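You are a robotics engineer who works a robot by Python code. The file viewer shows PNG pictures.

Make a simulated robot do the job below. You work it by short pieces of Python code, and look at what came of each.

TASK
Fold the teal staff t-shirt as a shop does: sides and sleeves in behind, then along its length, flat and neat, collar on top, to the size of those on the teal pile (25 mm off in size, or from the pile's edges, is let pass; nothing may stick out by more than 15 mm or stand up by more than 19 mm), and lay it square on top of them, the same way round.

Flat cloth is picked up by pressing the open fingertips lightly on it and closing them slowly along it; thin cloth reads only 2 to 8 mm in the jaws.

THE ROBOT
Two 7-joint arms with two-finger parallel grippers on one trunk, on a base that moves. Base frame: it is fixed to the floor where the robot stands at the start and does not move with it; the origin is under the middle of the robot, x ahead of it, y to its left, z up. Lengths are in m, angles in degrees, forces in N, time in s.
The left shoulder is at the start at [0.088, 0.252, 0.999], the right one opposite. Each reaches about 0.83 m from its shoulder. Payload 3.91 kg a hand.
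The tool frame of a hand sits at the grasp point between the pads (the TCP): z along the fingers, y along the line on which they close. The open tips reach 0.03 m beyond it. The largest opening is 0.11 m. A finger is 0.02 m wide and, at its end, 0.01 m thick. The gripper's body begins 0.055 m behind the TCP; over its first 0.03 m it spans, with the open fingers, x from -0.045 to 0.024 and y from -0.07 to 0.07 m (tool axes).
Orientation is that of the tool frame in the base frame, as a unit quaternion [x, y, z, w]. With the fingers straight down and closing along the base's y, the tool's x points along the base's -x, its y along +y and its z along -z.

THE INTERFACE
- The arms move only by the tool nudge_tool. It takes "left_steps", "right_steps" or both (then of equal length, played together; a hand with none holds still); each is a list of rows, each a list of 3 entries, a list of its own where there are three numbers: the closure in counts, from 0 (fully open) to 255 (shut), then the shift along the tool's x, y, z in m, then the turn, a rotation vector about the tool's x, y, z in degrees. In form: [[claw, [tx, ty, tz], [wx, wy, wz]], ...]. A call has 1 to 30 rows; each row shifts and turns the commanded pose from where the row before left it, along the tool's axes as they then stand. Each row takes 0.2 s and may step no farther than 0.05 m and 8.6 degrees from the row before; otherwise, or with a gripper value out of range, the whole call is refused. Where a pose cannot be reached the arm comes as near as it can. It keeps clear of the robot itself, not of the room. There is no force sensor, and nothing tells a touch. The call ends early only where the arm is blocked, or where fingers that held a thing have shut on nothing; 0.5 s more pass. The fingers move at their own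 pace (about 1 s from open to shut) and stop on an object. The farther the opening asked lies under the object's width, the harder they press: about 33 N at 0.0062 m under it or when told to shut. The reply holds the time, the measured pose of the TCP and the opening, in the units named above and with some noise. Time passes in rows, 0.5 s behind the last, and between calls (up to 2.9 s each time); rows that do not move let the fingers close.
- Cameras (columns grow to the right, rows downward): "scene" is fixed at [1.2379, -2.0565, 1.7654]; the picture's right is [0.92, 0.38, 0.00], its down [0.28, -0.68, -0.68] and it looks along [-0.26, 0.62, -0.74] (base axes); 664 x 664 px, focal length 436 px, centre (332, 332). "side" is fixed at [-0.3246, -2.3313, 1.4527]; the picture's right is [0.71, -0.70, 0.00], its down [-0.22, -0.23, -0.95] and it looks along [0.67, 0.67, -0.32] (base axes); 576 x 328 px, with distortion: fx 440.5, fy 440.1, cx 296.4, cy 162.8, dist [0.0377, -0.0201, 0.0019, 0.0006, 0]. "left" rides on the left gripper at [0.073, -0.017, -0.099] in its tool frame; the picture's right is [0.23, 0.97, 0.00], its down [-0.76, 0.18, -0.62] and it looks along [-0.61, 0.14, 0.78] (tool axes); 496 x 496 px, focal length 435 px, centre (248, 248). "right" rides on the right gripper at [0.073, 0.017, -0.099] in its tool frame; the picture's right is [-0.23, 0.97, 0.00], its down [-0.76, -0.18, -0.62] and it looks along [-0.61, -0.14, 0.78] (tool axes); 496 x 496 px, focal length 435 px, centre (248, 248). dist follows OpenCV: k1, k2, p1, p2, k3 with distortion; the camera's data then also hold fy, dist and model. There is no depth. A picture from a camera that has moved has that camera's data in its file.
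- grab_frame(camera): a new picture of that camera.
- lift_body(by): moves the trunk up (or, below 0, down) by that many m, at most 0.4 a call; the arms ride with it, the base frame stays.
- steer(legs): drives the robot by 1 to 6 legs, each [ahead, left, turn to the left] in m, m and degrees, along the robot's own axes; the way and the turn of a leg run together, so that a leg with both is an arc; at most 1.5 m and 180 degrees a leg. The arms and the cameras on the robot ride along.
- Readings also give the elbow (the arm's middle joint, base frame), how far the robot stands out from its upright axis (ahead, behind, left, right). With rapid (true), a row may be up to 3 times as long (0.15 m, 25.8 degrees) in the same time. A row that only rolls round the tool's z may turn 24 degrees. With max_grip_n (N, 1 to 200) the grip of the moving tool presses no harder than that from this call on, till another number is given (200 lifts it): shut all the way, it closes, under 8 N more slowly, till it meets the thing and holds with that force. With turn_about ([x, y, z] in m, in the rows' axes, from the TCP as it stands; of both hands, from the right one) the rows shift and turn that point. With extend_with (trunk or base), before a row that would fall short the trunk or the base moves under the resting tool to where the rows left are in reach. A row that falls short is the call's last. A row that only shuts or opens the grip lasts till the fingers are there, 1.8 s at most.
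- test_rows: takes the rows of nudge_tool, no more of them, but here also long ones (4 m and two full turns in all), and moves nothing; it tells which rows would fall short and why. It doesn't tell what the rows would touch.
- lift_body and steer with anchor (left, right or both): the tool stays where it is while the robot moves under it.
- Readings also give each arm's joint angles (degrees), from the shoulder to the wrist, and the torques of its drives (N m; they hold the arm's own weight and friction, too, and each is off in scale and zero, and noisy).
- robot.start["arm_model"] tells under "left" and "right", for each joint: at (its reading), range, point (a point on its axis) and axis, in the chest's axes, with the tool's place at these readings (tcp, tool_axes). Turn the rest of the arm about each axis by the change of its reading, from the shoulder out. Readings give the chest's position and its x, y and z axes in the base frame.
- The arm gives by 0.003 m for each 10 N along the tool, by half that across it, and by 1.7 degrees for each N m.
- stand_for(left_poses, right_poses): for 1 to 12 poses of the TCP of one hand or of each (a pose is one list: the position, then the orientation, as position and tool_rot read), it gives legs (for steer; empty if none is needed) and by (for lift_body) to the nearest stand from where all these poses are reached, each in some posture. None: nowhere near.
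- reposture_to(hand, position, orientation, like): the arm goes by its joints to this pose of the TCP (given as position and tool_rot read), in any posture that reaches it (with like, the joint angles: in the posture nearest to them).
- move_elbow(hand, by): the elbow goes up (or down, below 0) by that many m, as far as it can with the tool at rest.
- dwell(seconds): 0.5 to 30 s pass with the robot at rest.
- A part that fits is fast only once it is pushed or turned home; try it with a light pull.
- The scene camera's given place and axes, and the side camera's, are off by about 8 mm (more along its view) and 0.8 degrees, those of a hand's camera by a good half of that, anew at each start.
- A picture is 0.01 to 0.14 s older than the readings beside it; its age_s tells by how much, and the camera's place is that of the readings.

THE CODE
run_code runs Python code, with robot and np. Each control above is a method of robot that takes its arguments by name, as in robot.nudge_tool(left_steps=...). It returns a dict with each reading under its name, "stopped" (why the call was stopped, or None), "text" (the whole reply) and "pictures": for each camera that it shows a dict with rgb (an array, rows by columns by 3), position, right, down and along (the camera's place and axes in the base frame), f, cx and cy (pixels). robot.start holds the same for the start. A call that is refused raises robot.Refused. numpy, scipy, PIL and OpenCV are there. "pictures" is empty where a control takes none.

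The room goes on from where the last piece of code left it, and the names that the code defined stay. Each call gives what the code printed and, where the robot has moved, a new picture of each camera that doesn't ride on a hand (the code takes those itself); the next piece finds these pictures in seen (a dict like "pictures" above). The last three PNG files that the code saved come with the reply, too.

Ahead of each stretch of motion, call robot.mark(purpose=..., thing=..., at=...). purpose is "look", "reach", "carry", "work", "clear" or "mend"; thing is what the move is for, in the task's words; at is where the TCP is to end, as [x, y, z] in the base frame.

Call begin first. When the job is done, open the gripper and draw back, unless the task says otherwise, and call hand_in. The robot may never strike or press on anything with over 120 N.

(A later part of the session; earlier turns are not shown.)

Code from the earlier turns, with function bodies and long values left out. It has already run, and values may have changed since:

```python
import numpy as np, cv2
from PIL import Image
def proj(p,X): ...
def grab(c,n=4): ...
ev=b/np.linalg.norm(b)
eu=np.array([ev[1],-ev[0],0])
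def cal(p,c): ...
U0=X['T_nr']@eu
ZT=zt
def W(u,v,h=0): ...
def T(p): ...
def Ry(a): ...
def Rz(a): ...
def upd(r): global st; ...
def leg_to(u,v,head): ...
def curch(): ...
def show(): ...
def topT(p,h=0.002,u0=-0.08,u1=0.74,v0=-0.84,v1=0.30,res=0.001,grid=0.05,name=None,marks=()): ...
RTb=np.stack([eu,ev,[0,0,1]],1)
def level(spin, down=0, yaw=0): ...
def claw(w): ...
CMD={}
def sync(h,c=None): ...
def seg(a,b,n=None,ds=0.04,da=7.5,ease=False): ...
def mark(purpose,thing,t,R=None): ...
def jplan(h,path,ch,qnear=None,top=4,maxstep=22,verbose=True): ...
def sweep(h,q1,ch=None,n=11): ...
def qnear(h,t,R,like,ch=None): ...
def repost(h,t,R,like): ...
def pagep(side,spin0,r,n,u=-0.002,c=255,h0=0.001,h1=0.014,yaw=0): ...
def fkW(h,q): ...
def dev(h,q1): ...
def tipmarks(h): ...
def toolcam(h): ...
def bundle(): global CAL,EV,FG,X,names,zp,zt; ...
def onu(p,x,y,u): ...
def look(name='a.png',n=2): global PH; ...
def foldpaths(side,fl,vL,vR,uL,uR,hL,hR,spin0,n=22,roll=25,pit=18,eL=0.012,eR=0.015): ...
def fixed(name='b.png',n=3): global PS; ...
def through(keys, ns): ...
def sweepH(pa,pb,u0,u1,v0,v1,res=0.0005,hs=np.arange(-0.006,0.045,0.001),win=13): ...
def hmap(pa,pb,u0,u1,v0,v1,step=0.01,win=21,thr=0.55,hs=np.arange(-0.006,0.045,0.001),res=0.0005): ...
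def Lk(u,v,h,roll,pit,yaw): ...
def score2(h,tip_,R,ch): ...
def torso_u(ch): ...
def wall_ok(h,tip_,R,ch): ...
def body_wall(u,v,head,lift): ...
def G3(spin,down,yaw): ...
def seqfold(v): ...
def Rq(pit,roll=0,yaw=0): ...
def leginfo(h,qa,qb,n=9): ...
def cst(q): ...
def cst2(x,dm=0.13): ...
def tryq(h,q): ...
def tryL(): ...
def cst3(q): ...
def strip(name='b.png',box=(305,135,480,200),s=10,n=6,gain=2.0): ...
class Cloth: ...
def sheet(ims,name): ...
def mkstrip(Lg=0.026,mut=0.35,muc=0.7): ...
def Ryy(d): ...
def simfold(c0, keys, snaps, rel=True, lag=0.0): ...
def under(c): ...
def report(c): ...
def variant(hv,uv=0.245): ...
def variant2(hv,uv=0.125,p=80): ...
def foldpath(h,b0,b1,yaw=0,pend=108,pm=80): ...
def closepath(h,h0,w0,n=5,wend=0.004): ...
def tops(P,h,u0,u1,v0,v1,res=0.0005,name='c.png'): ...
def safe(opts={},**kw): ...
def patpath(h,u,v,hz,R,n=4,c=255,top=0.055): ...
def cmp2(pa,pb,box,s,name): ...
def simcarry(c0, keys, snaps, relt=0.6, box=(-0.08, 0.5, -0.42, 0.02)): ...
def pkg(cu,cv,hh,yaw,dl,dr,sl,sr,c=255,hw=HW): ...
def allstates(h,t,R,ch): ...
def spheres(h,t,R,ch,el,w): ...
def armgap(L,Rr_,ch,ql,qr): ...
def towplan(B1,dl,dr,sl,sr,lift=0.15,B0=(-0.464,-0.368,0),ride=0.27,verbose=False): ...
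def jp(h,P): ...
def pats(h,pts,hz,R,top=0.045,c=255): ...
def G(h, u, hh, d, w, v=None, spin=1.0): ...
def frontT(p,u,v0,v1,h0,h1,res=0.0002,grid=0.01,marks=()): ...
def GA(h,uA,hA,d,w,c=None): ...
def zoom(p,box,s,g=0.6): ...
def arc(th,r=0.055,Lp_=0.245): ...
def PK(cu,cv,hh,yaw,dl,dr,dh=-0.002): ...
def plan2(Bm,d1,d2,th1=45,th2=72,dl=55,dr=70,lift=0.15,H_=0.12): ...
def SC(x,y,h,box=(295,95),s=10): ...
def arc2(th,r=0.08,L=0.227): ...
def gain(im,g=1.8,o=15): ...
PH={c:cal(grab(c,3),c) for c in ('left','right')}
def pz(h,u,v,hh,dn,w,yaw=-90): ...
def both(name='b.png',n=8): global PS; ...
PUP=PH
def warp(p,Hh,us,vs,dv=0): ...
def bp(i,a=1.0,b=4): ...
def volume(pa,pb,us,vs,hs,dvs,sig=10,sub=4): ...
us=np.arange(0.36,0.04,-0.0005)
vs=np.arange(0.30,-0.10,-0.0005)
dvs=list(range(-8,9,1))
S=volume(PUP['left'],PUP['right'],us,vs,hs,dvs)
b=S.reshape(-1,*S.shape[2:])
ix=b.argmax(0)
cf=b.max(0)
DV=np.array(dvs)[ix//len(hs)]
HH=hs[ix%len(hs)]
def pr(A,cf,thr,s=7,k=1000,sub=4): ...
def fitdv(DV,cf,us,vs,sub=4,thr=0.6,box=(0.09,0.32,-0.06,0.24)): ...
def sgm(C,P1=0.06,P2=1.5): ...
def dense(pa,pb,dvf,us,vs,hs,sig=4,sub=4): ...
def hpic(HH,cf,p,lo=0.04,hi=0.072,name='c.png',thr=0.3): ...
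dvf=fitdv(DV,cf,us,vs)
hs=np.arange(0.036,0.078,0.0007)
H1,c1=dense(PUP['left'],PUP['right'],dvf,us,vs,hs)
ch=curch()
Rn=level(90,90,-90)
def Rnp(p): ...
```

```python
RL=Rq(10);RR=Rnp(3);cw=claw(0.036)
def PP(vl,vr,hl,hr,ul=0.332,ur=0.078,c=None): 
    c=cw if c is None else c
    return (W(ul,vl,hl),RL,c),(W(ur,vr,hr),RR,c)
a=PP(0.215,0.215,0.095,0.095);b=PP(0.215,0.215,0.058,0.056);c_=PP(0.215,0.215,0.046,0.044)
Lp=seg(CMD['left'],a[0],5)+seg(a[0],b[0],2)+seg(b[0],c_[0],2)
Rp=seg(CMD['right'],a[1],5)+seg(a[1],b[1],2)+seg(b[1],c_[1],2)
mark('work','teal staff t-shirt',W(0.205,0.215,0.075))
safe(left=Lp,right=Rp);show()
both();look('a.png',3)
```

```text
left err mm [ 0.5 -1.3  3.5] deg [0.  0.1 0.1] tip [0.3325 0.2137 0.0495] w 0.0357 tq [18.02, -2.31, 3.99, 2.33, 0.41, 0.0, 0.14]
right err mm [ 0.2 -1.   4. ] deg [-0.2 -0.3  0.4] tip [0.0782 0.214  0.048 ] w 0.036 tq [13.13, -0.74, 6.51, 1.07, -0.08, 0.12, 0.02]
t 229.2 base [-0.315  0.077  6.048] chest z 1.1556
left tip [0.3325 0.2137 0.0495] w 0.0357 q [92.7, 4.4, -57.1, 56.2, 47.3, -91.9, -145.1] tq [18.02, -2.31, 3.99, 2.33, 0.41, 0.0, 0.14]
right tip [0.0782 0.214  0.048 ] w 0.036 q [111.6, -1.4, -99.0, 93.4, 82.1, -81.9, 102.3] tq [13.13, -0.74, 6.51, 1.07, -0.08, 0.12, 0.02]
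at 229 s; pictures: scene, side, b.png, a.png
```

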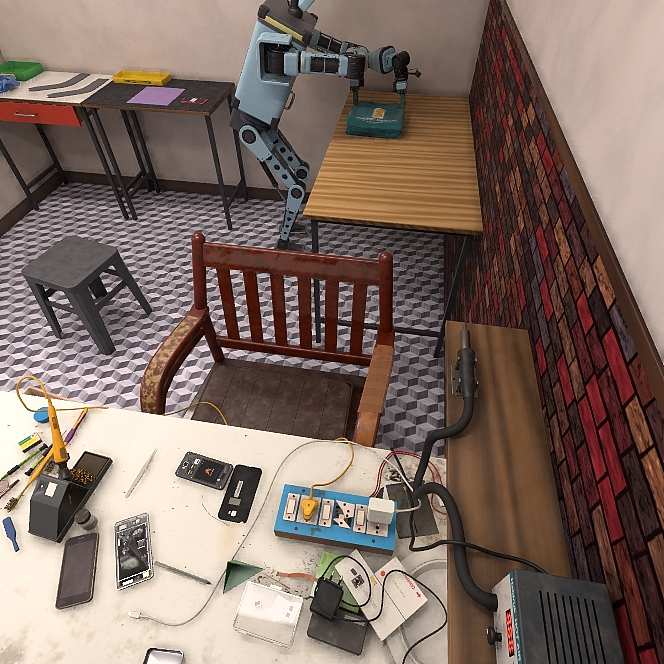

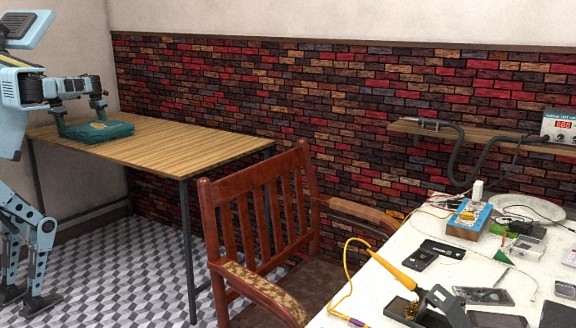

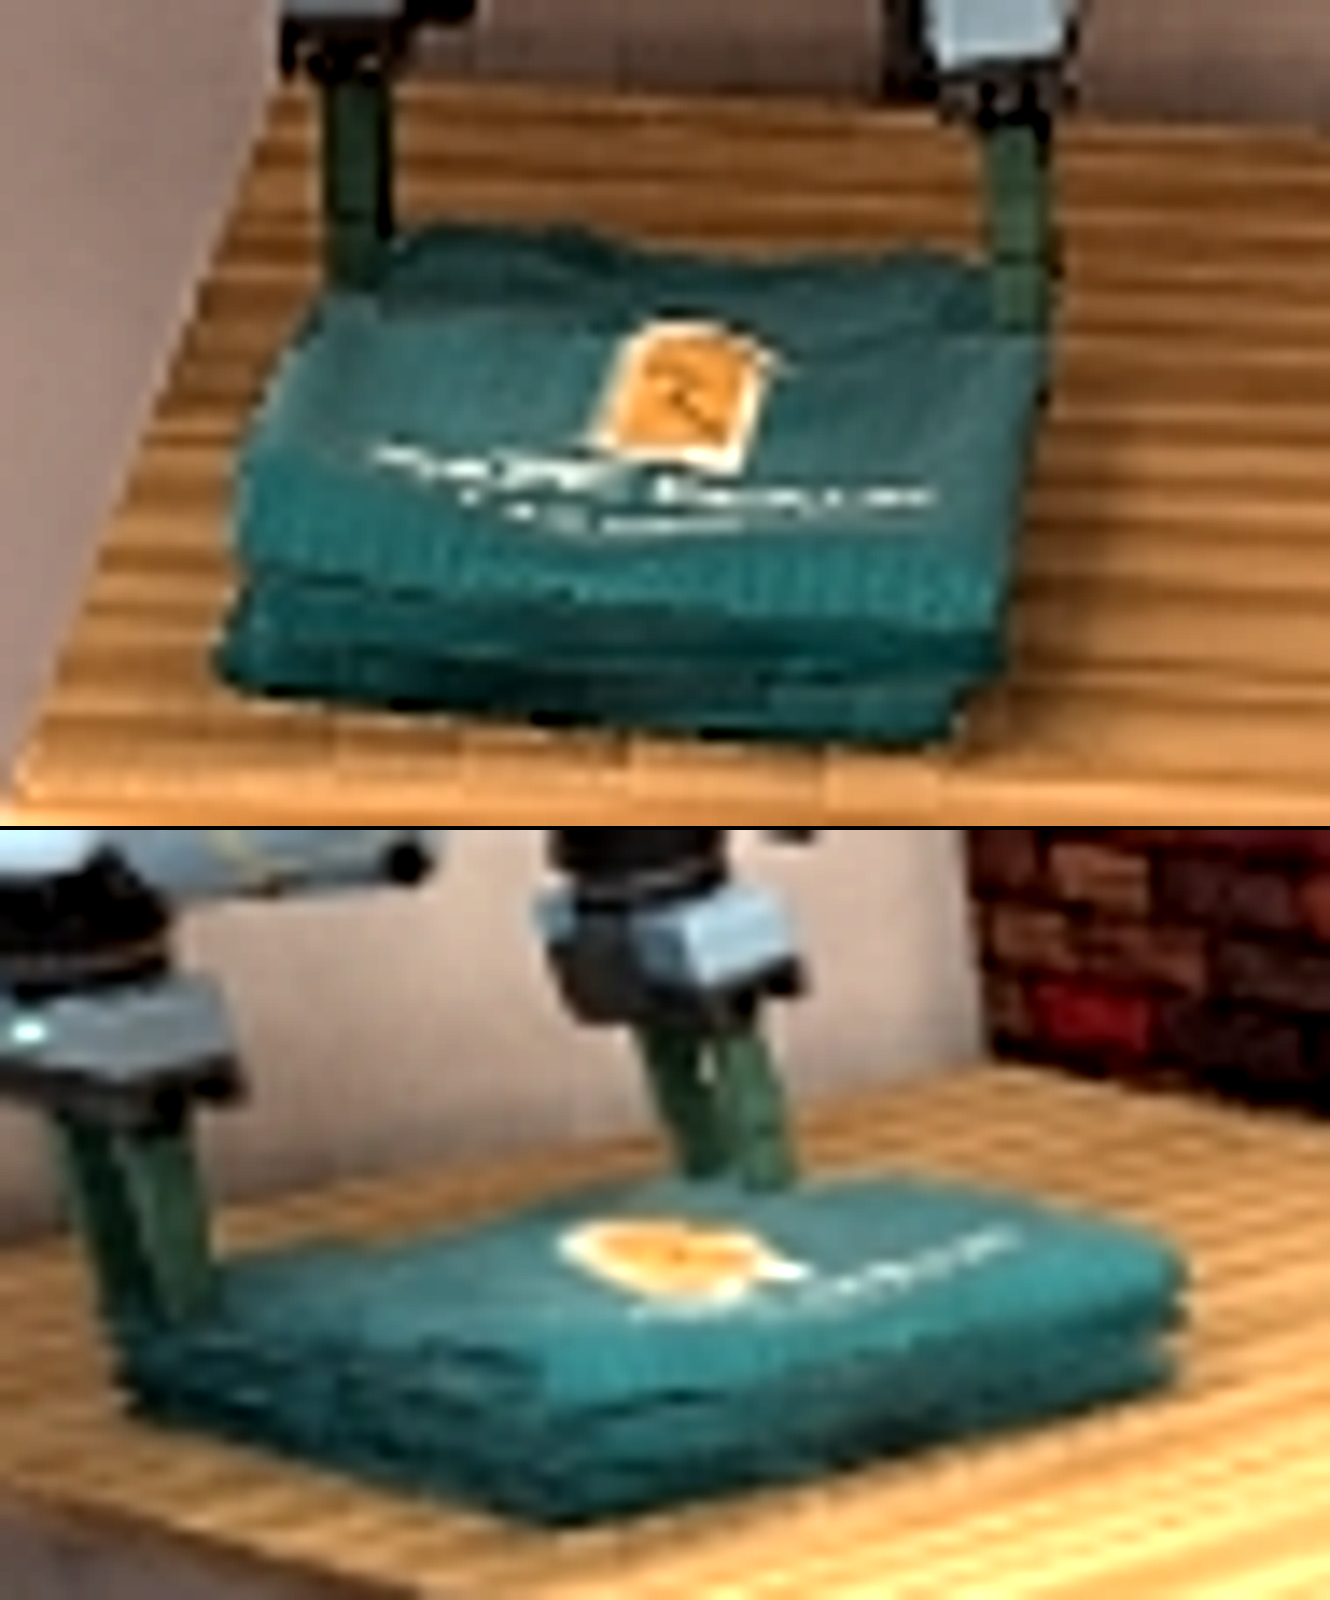

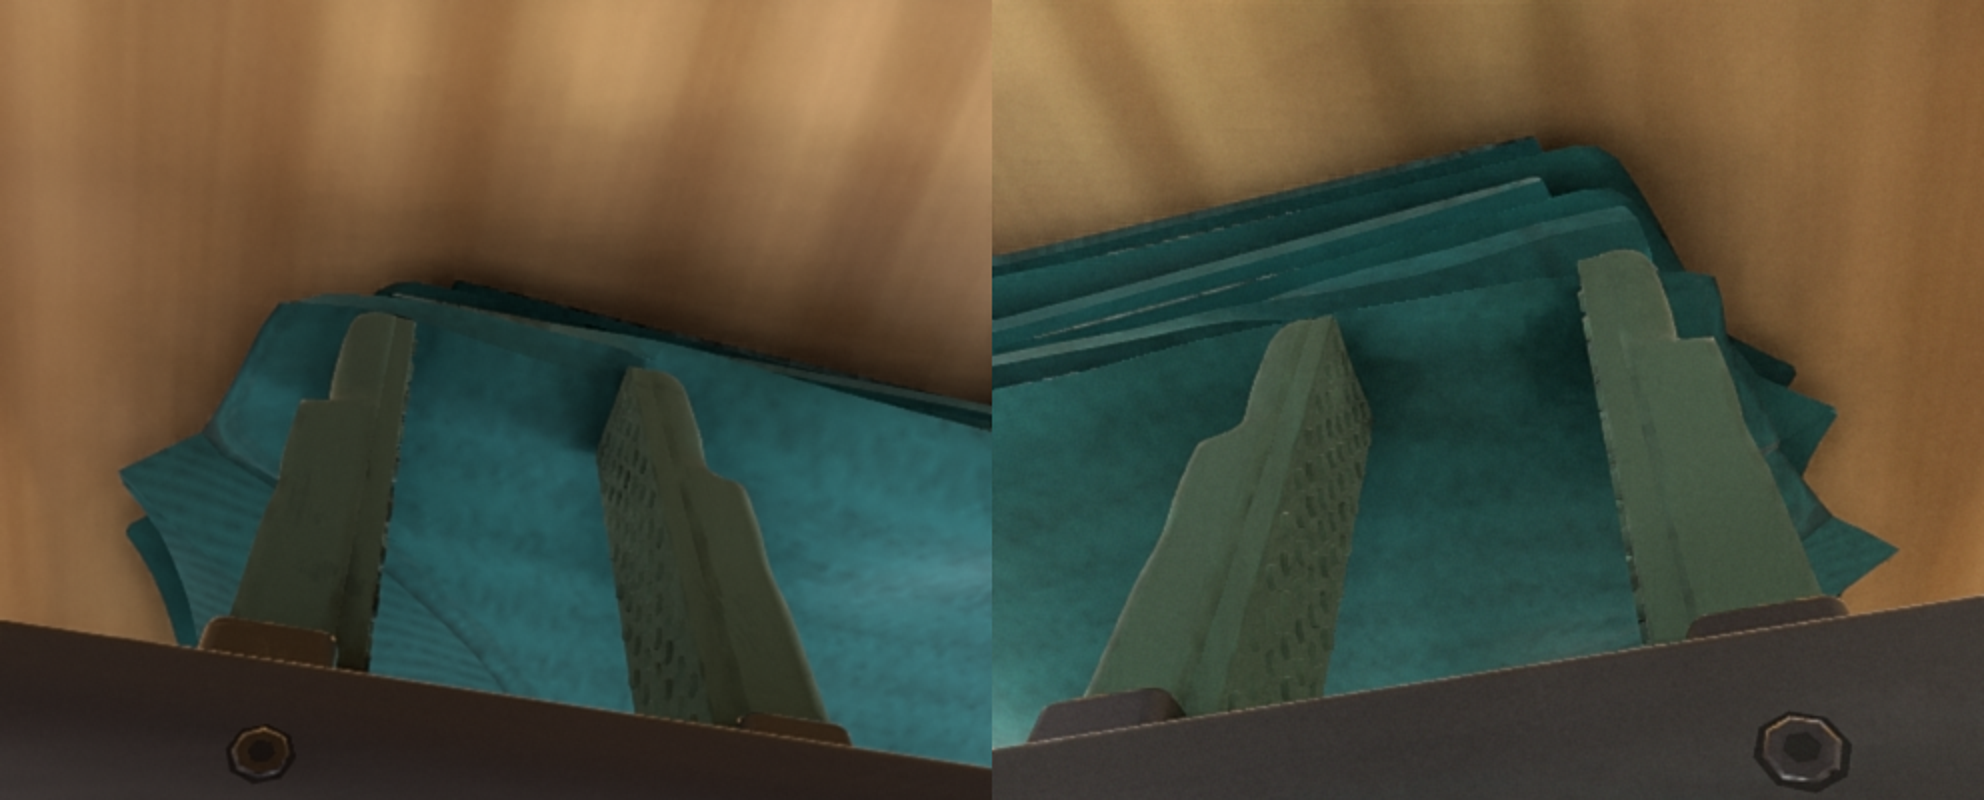

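```python
def cycle(vl,vr,ul=0.331,ur=0.077,hl=0.046,hr=0.044,top=0.085,n=3,lift=True):
    out=[]
    for i,h in enumerate(('left','right')):
        p,R,c=CMD[h];t=T(p);P=[]
        if lift: P+=[(W(t[0],t[1],0.06),R,c),(W(t[0],t[1],top-0.005),R,c)]
        a=PP(vl,vr,top,top,ul,ur)[i];b=PP(vl,vr,hl+0.012,hr+0.012,ul,ur)[i];e=PP(vl,vr,hl,hr,ul,ur)[i]
        P+=seg(P[-1] if P else CMD[h],a,n,ease=True)+seg(a,b,2)+seg(b,e,2);out.append(P)
    return out
Lp,Rp=cycle(0.122,0.122,0.330,0.075)
mark('work','teal staff t-shirt',W(0.205,0.122,0.075))
safe(left=Lp,right=Rp);show()
both();look('a.png',3)
```

```text
left err mm [ 0.  -1.1  3. ] deg [0.  0.1 0.1] tip [0.33   0.1209 0.049 ] w 0.0357 tq [17.8, -3.91, 3.27, 2.49, 0.46, 0.06, 0.12]
right err mm [-0.4 -1.4  3.7] deg [-0.1 -0.2  0.3] tip [0.0746 0.1206 0.0477] w 0.0363 tq [13.49, -1.19, 6.28, 0.79, -0.09, 0.13, 0.07]
t 231.4 base [-0.315  0.077  6.048] chest z 1.1541
left tip [0.33   0.1209 0.049 ] w 0.0357 q [95.9, -9.2, -58.8, 43.3, 45.1, -89.0, -142.0] tq [17.8, -3.91, 3.27, 2.49, 0.46, 0.06, 0.12]
right tip [0.0746 0.1206 0.0477] w 0.0363 q [113.1, 14.3, -100.6, 111.3, 80.0, -81.1, 104.6] tq [13.49, -1.19, 6.28, 0.79, -0.09, 0.13, 0.07]
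at 231 s; pictures: scene, side, b.png, a.png
```

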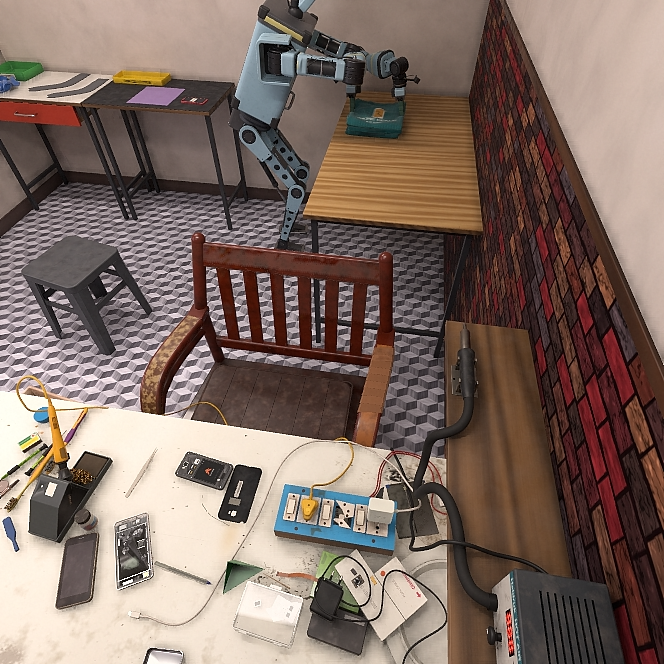

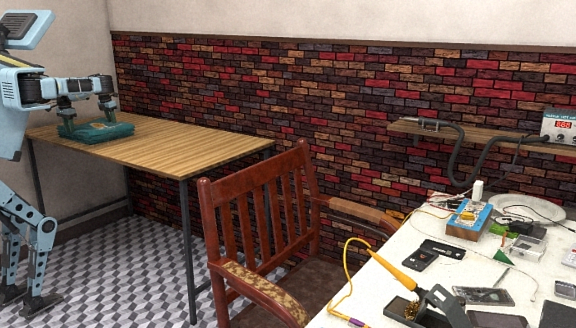

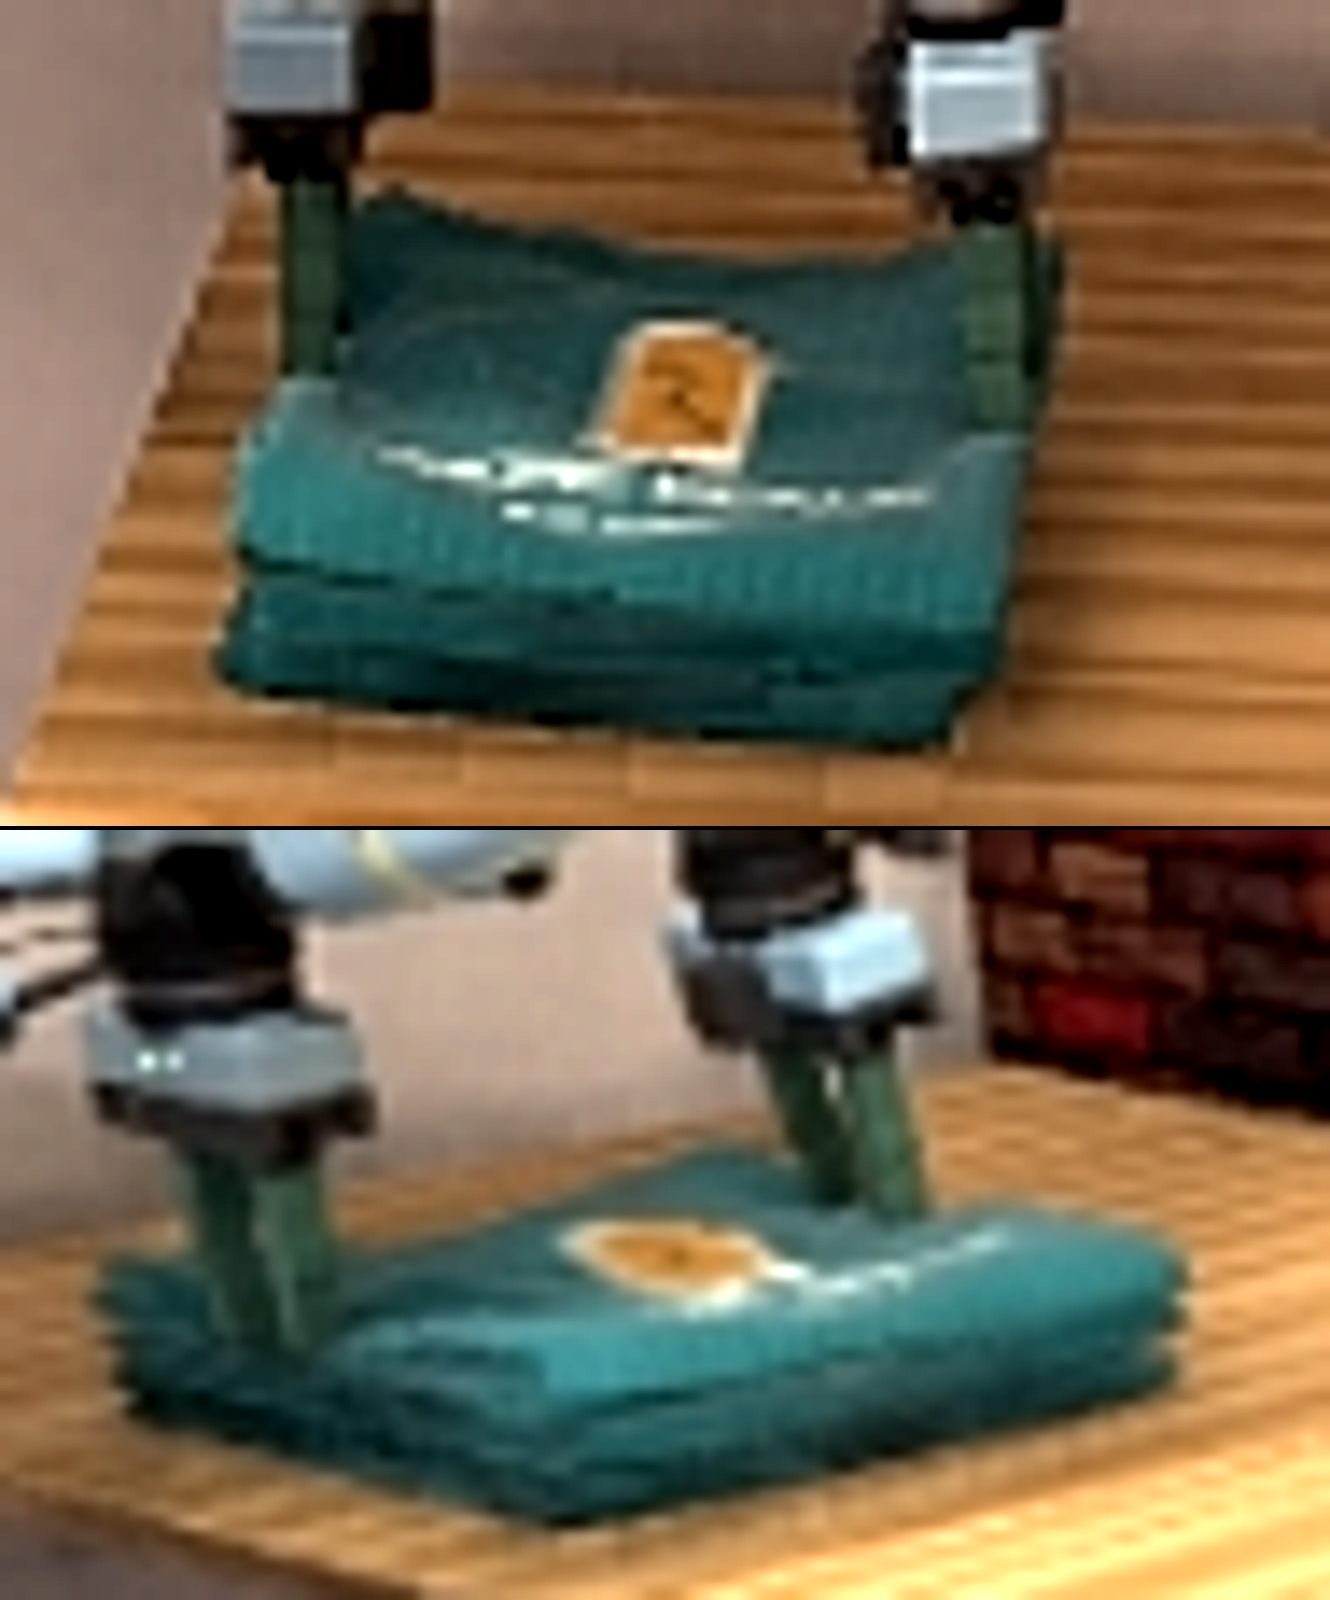

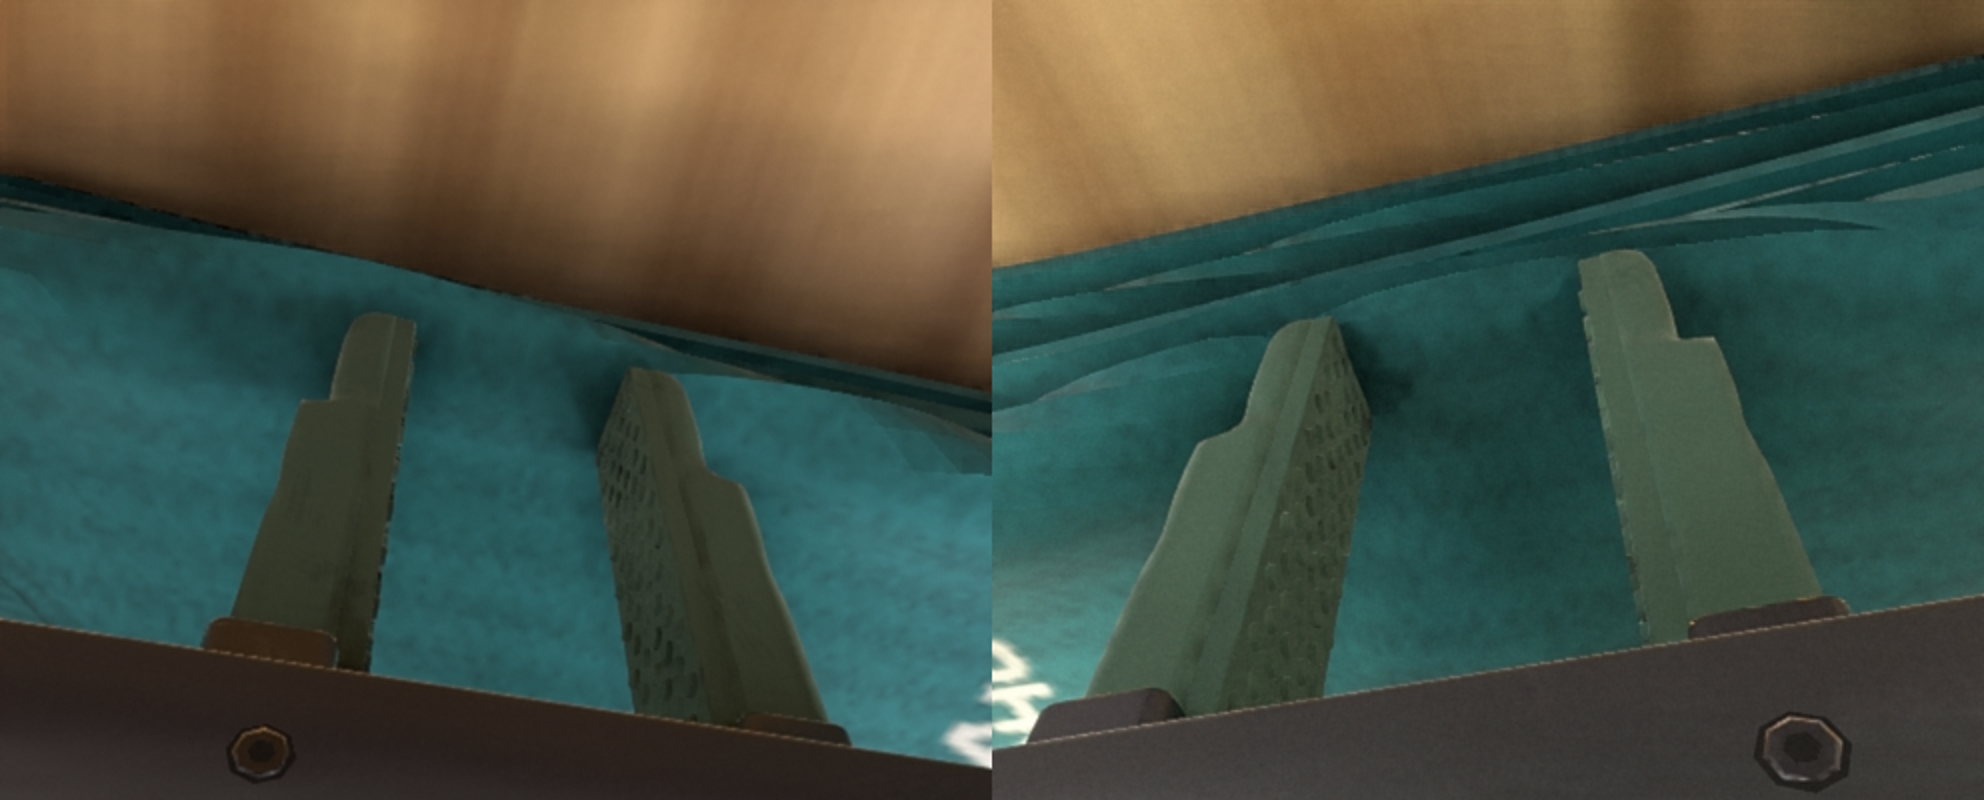

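```python
up=lambda h,top:[(W(*T(CMD[h][0])[:2],z),CMD[h][1],CMD[h][2]) for z in (0.06,0.08,top)]
mark('work','teal staff t-shirt',W(0.205,0.032,0.075))
safe(left=up('left',0.092),right=up('right',0.092))
PM1={c:cal(grab(c,3),c) for c in ('left','right')}
r=upd(robot.steer(legs=[leg_to(-0.315,-0.035,5.5)]))
sync('left');sync('right');show()
both();look('a.png',3)
tops(PH,0.058,0.02,0.40,-0.13,0.2,0.0004,'c.png')
```

```text
left err mm [ 0.2 -1.3 -0.3] deg [-0.1 -0.1  0.2] tip [0.3302 0.1207 0.0917] w 0.0357 tq [22.26, -3.32, 4.56, 3.12, 0.19, 0.12, 0.16]
right err mm [-0.5 -2.1  0.2] deg [-0.1 -0.1  0.3] tip [0.0745 0.1199 0.0922] w 0.0363 tq [16.12, -0.82, 9.28, 0.52, -0.09, -0.1, -0.03]
t 234.4 base [-0.314 -0.027  5.348] chest z 1.1544
left tip [0.3305 0.0034 0.0918] w 0.0357 q [99.1, -8.7, -57.1, 45.9, 46.4, -93.9, -141.3] tq [21.31, -3.16, 4.68, 3.44, 0.17, 0.08, 0.13]
right tip [0.0753 0.0058 0.0921] w 0.0363 q [117.3, 14.9, -96.9, 112.7, 85.6, -84.1, 104.4] tq [16.15, -0.11, 9.17, 0.89, -0.14, 0.0, -0.01]
at 234 s; pictures: scene, side, b.png, a.png, c.png
```

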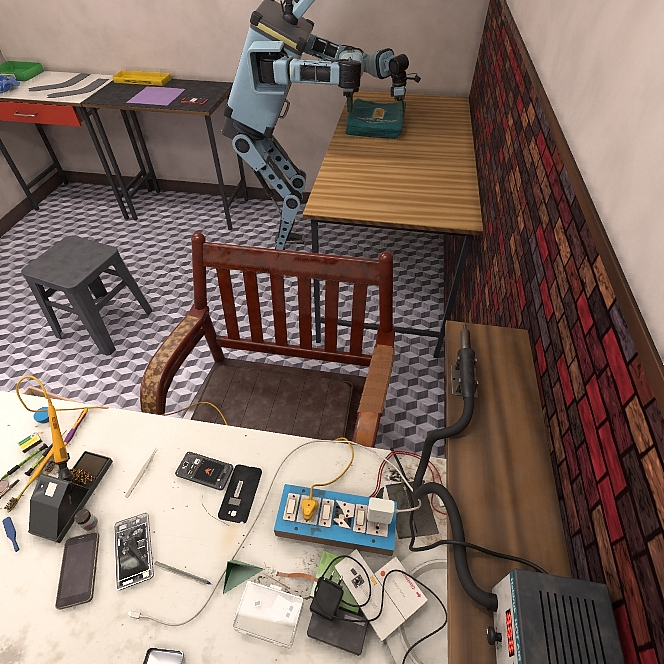

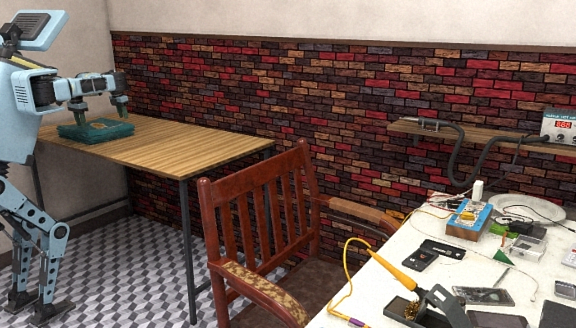

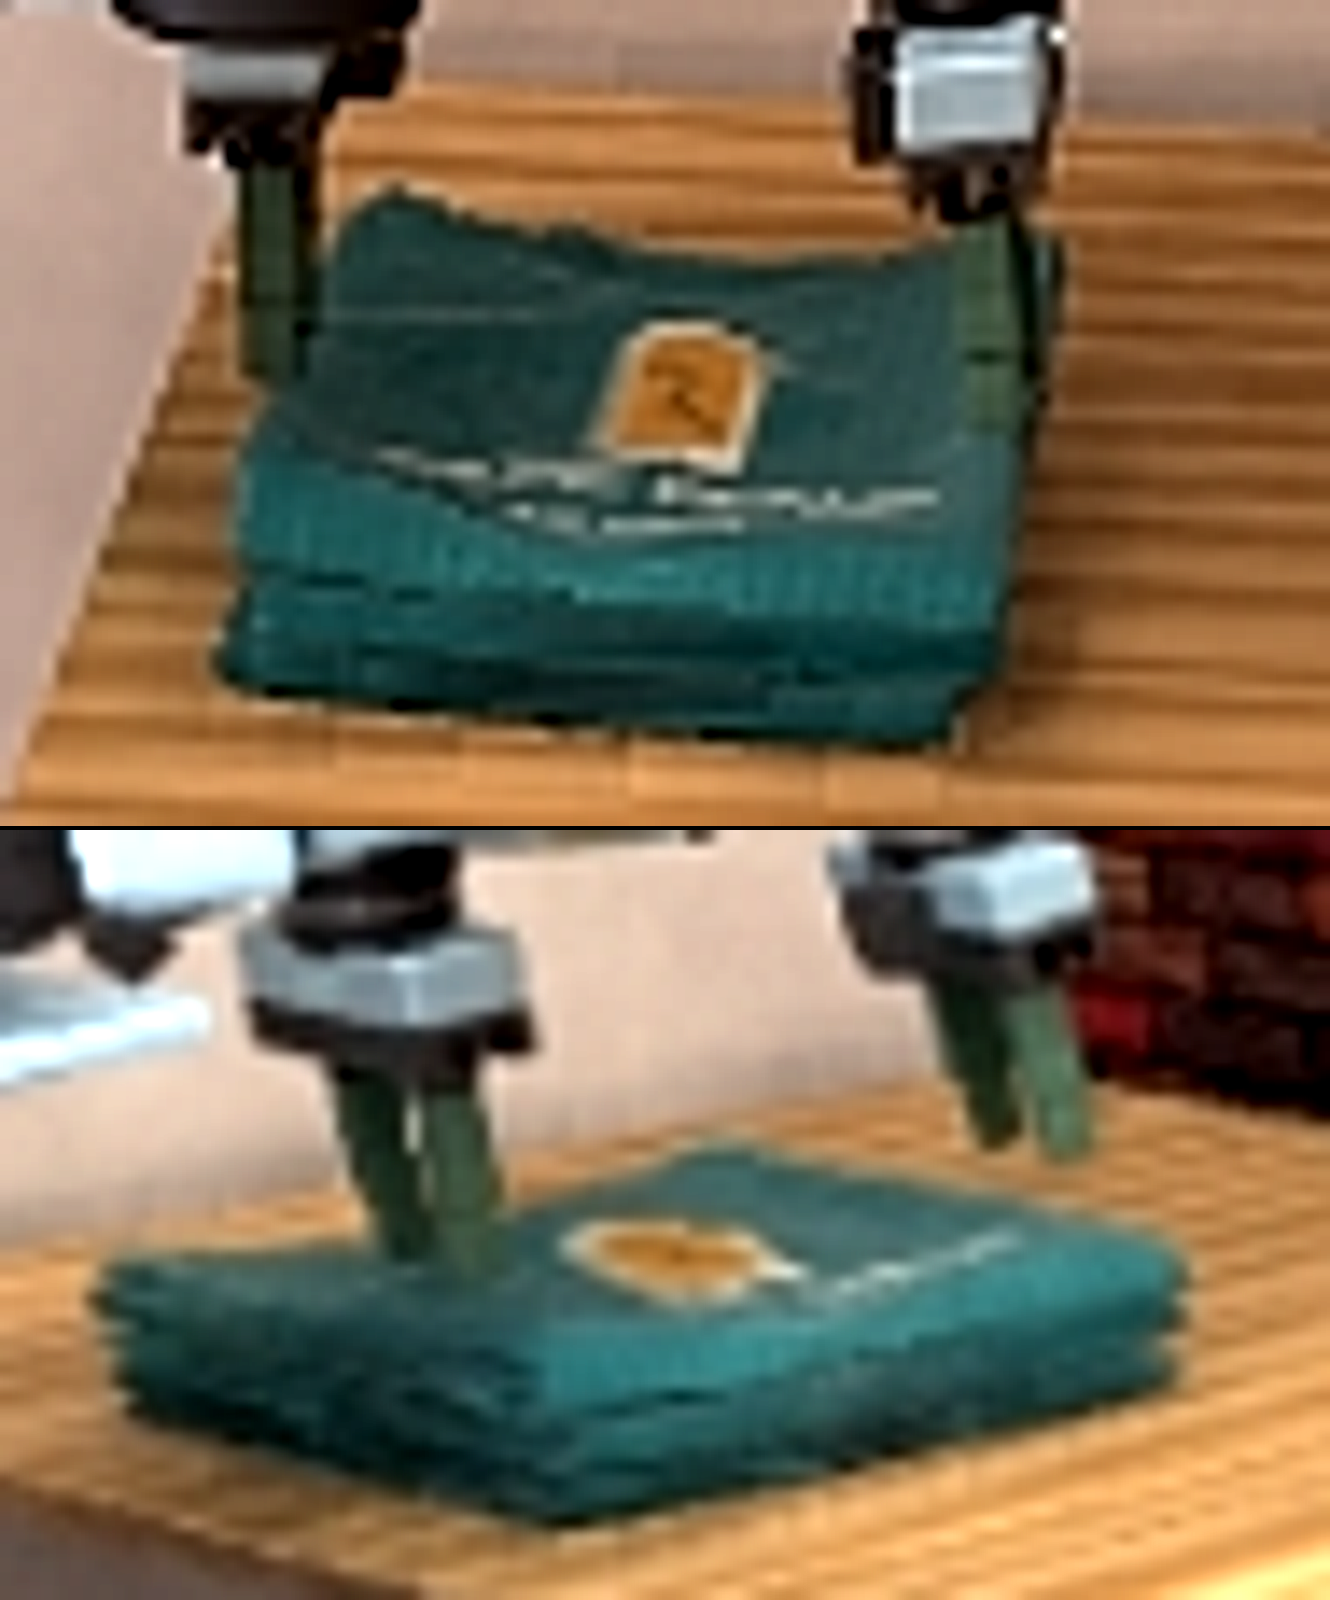

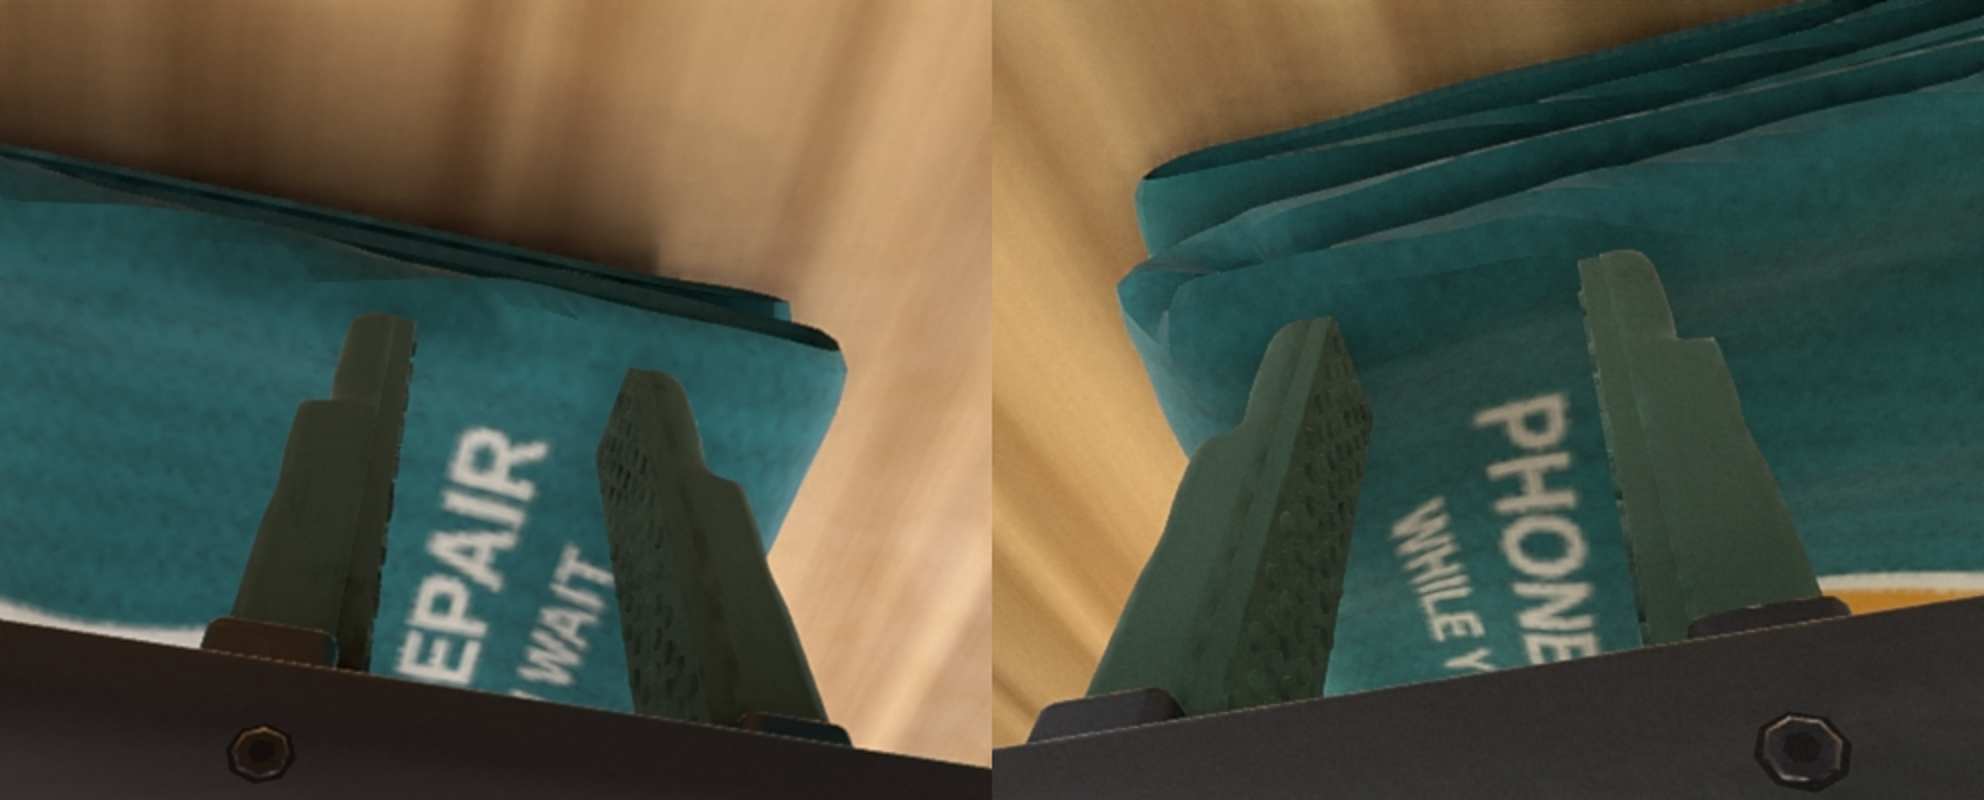

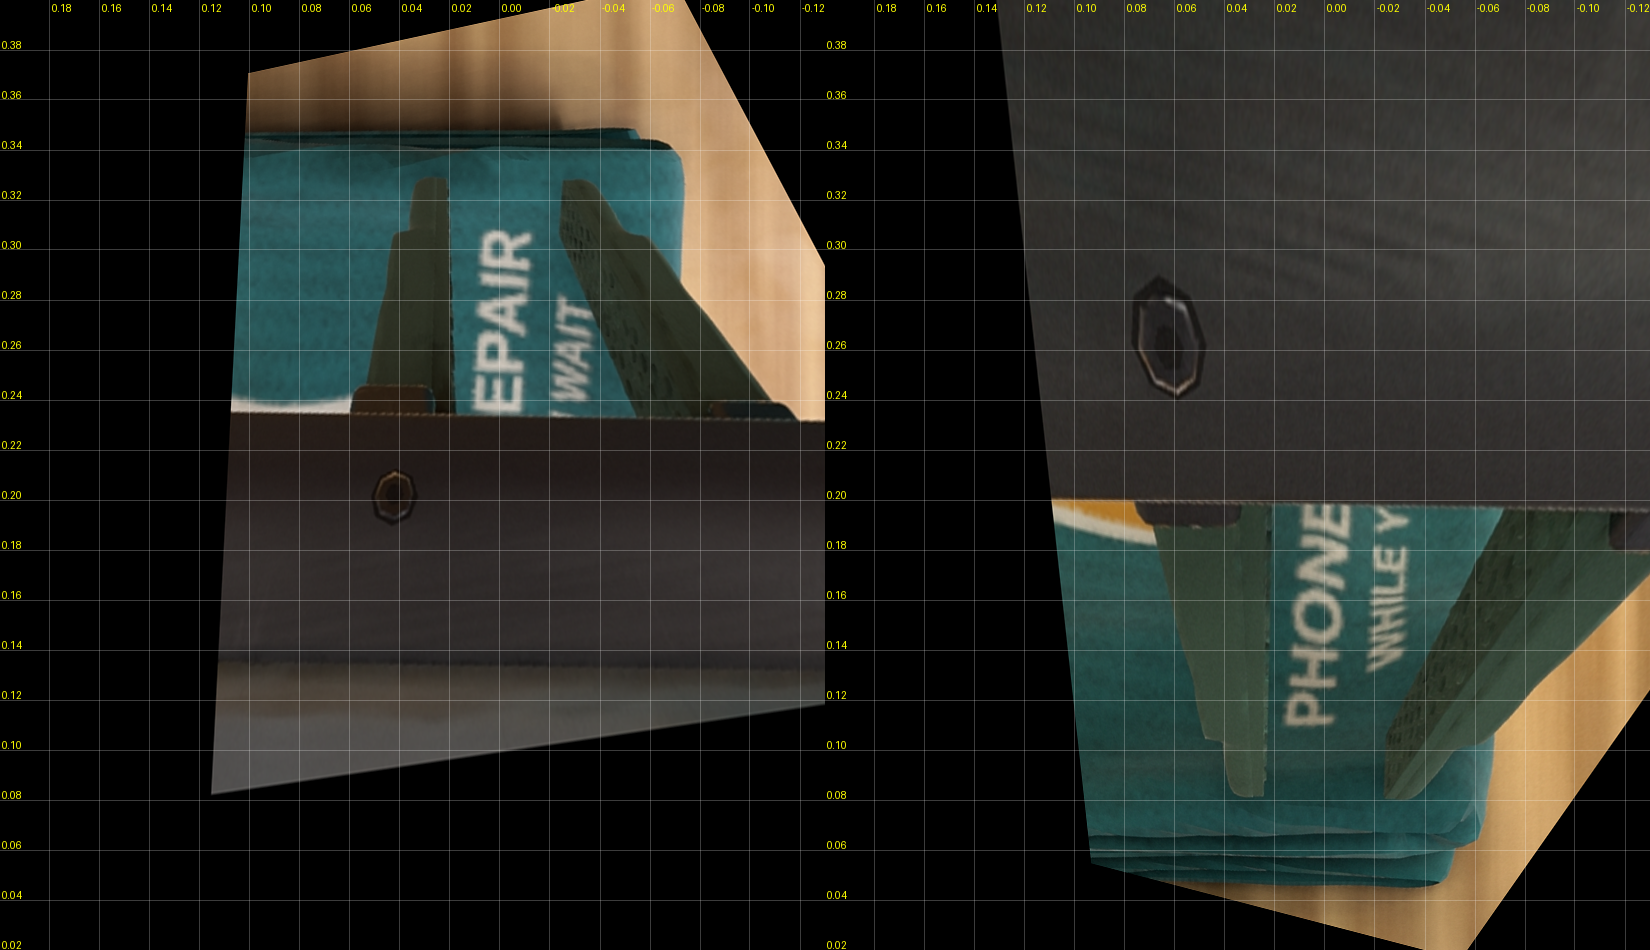

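```python
mark('work','teal staff t-shirt',W(0.205,-0.034,0.075))
Lp,Rp=cycle(0.047,0.05,0.331,0.075,lift=False,n=2)
safe(left=Lp+Lp[-1:]*2,right=Rp+Rp[-1:]*2)
RL=Rq(15)
Lp,Rp=cycle(-0.037,-0.031,0.331,0.075,hl=0.047)
safe(left=Lp+Lp[-1:],right=Rp+Rp[-1:]);show()
both();look('a.png',3)
```

```text
left err mm [ 0.5 -0.1  3.1] deg [0.  0.2 0.3] tip [0.3315 0.0469 0.0491] w 0.0357 tq [18.07, -2.8, 3.53, 2.63, 0.49, -0.18, 0.19]
right err mm [-0.4  0.9  3.5] deg [-0.1 -0.2  0.2] tip [0.0746 0.0509 0.0475] w 0.036 tq [12.83, -0.05, 5.74, 1.42, -0.02, 0.04, 0.02]
left err mm [-0.9 -0.4  3.2] deg [0.2 0.  0.2] tip [ 0.3301 -0.0374  0.0502] w 0.0353 tq [17.2, -3.36, 3.27, 2.69, 0.39, 0.15, 0.17]
right err mm [-0.9  0.3  3.3] deg [-0.1 -0.2  0.2] tip [ 0.0741 -0.0307  0.0473] w 0.036 tq [13.78, 0.08, 6.48, 1.36, -0.15, 0.12, 0.01]
t 238.3 base [-0.314 -0.027  5.348] chest z 1.1552
left tip [ 0.3301 -0.0374  0.0502] w 0.0353 q [95.1, -13.3, -60.1, 43.2, 40.4, -85.7, -137.0] tq [17.2, -3.36, 3.27, 2.69, 0.39, 0.15, 0.17]
right tip [ 0.0741 -0.0307  0.0473] w 0.036 q [112.8, 20.8, -101.1, 116.8, 78.7, -81.1, 102.9] tq [13.78, 0.08, 6.48, 1.36, -0.15, 0.12, 0.01]
at 239 s; pictures: scene, side, b.png, a.png
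```

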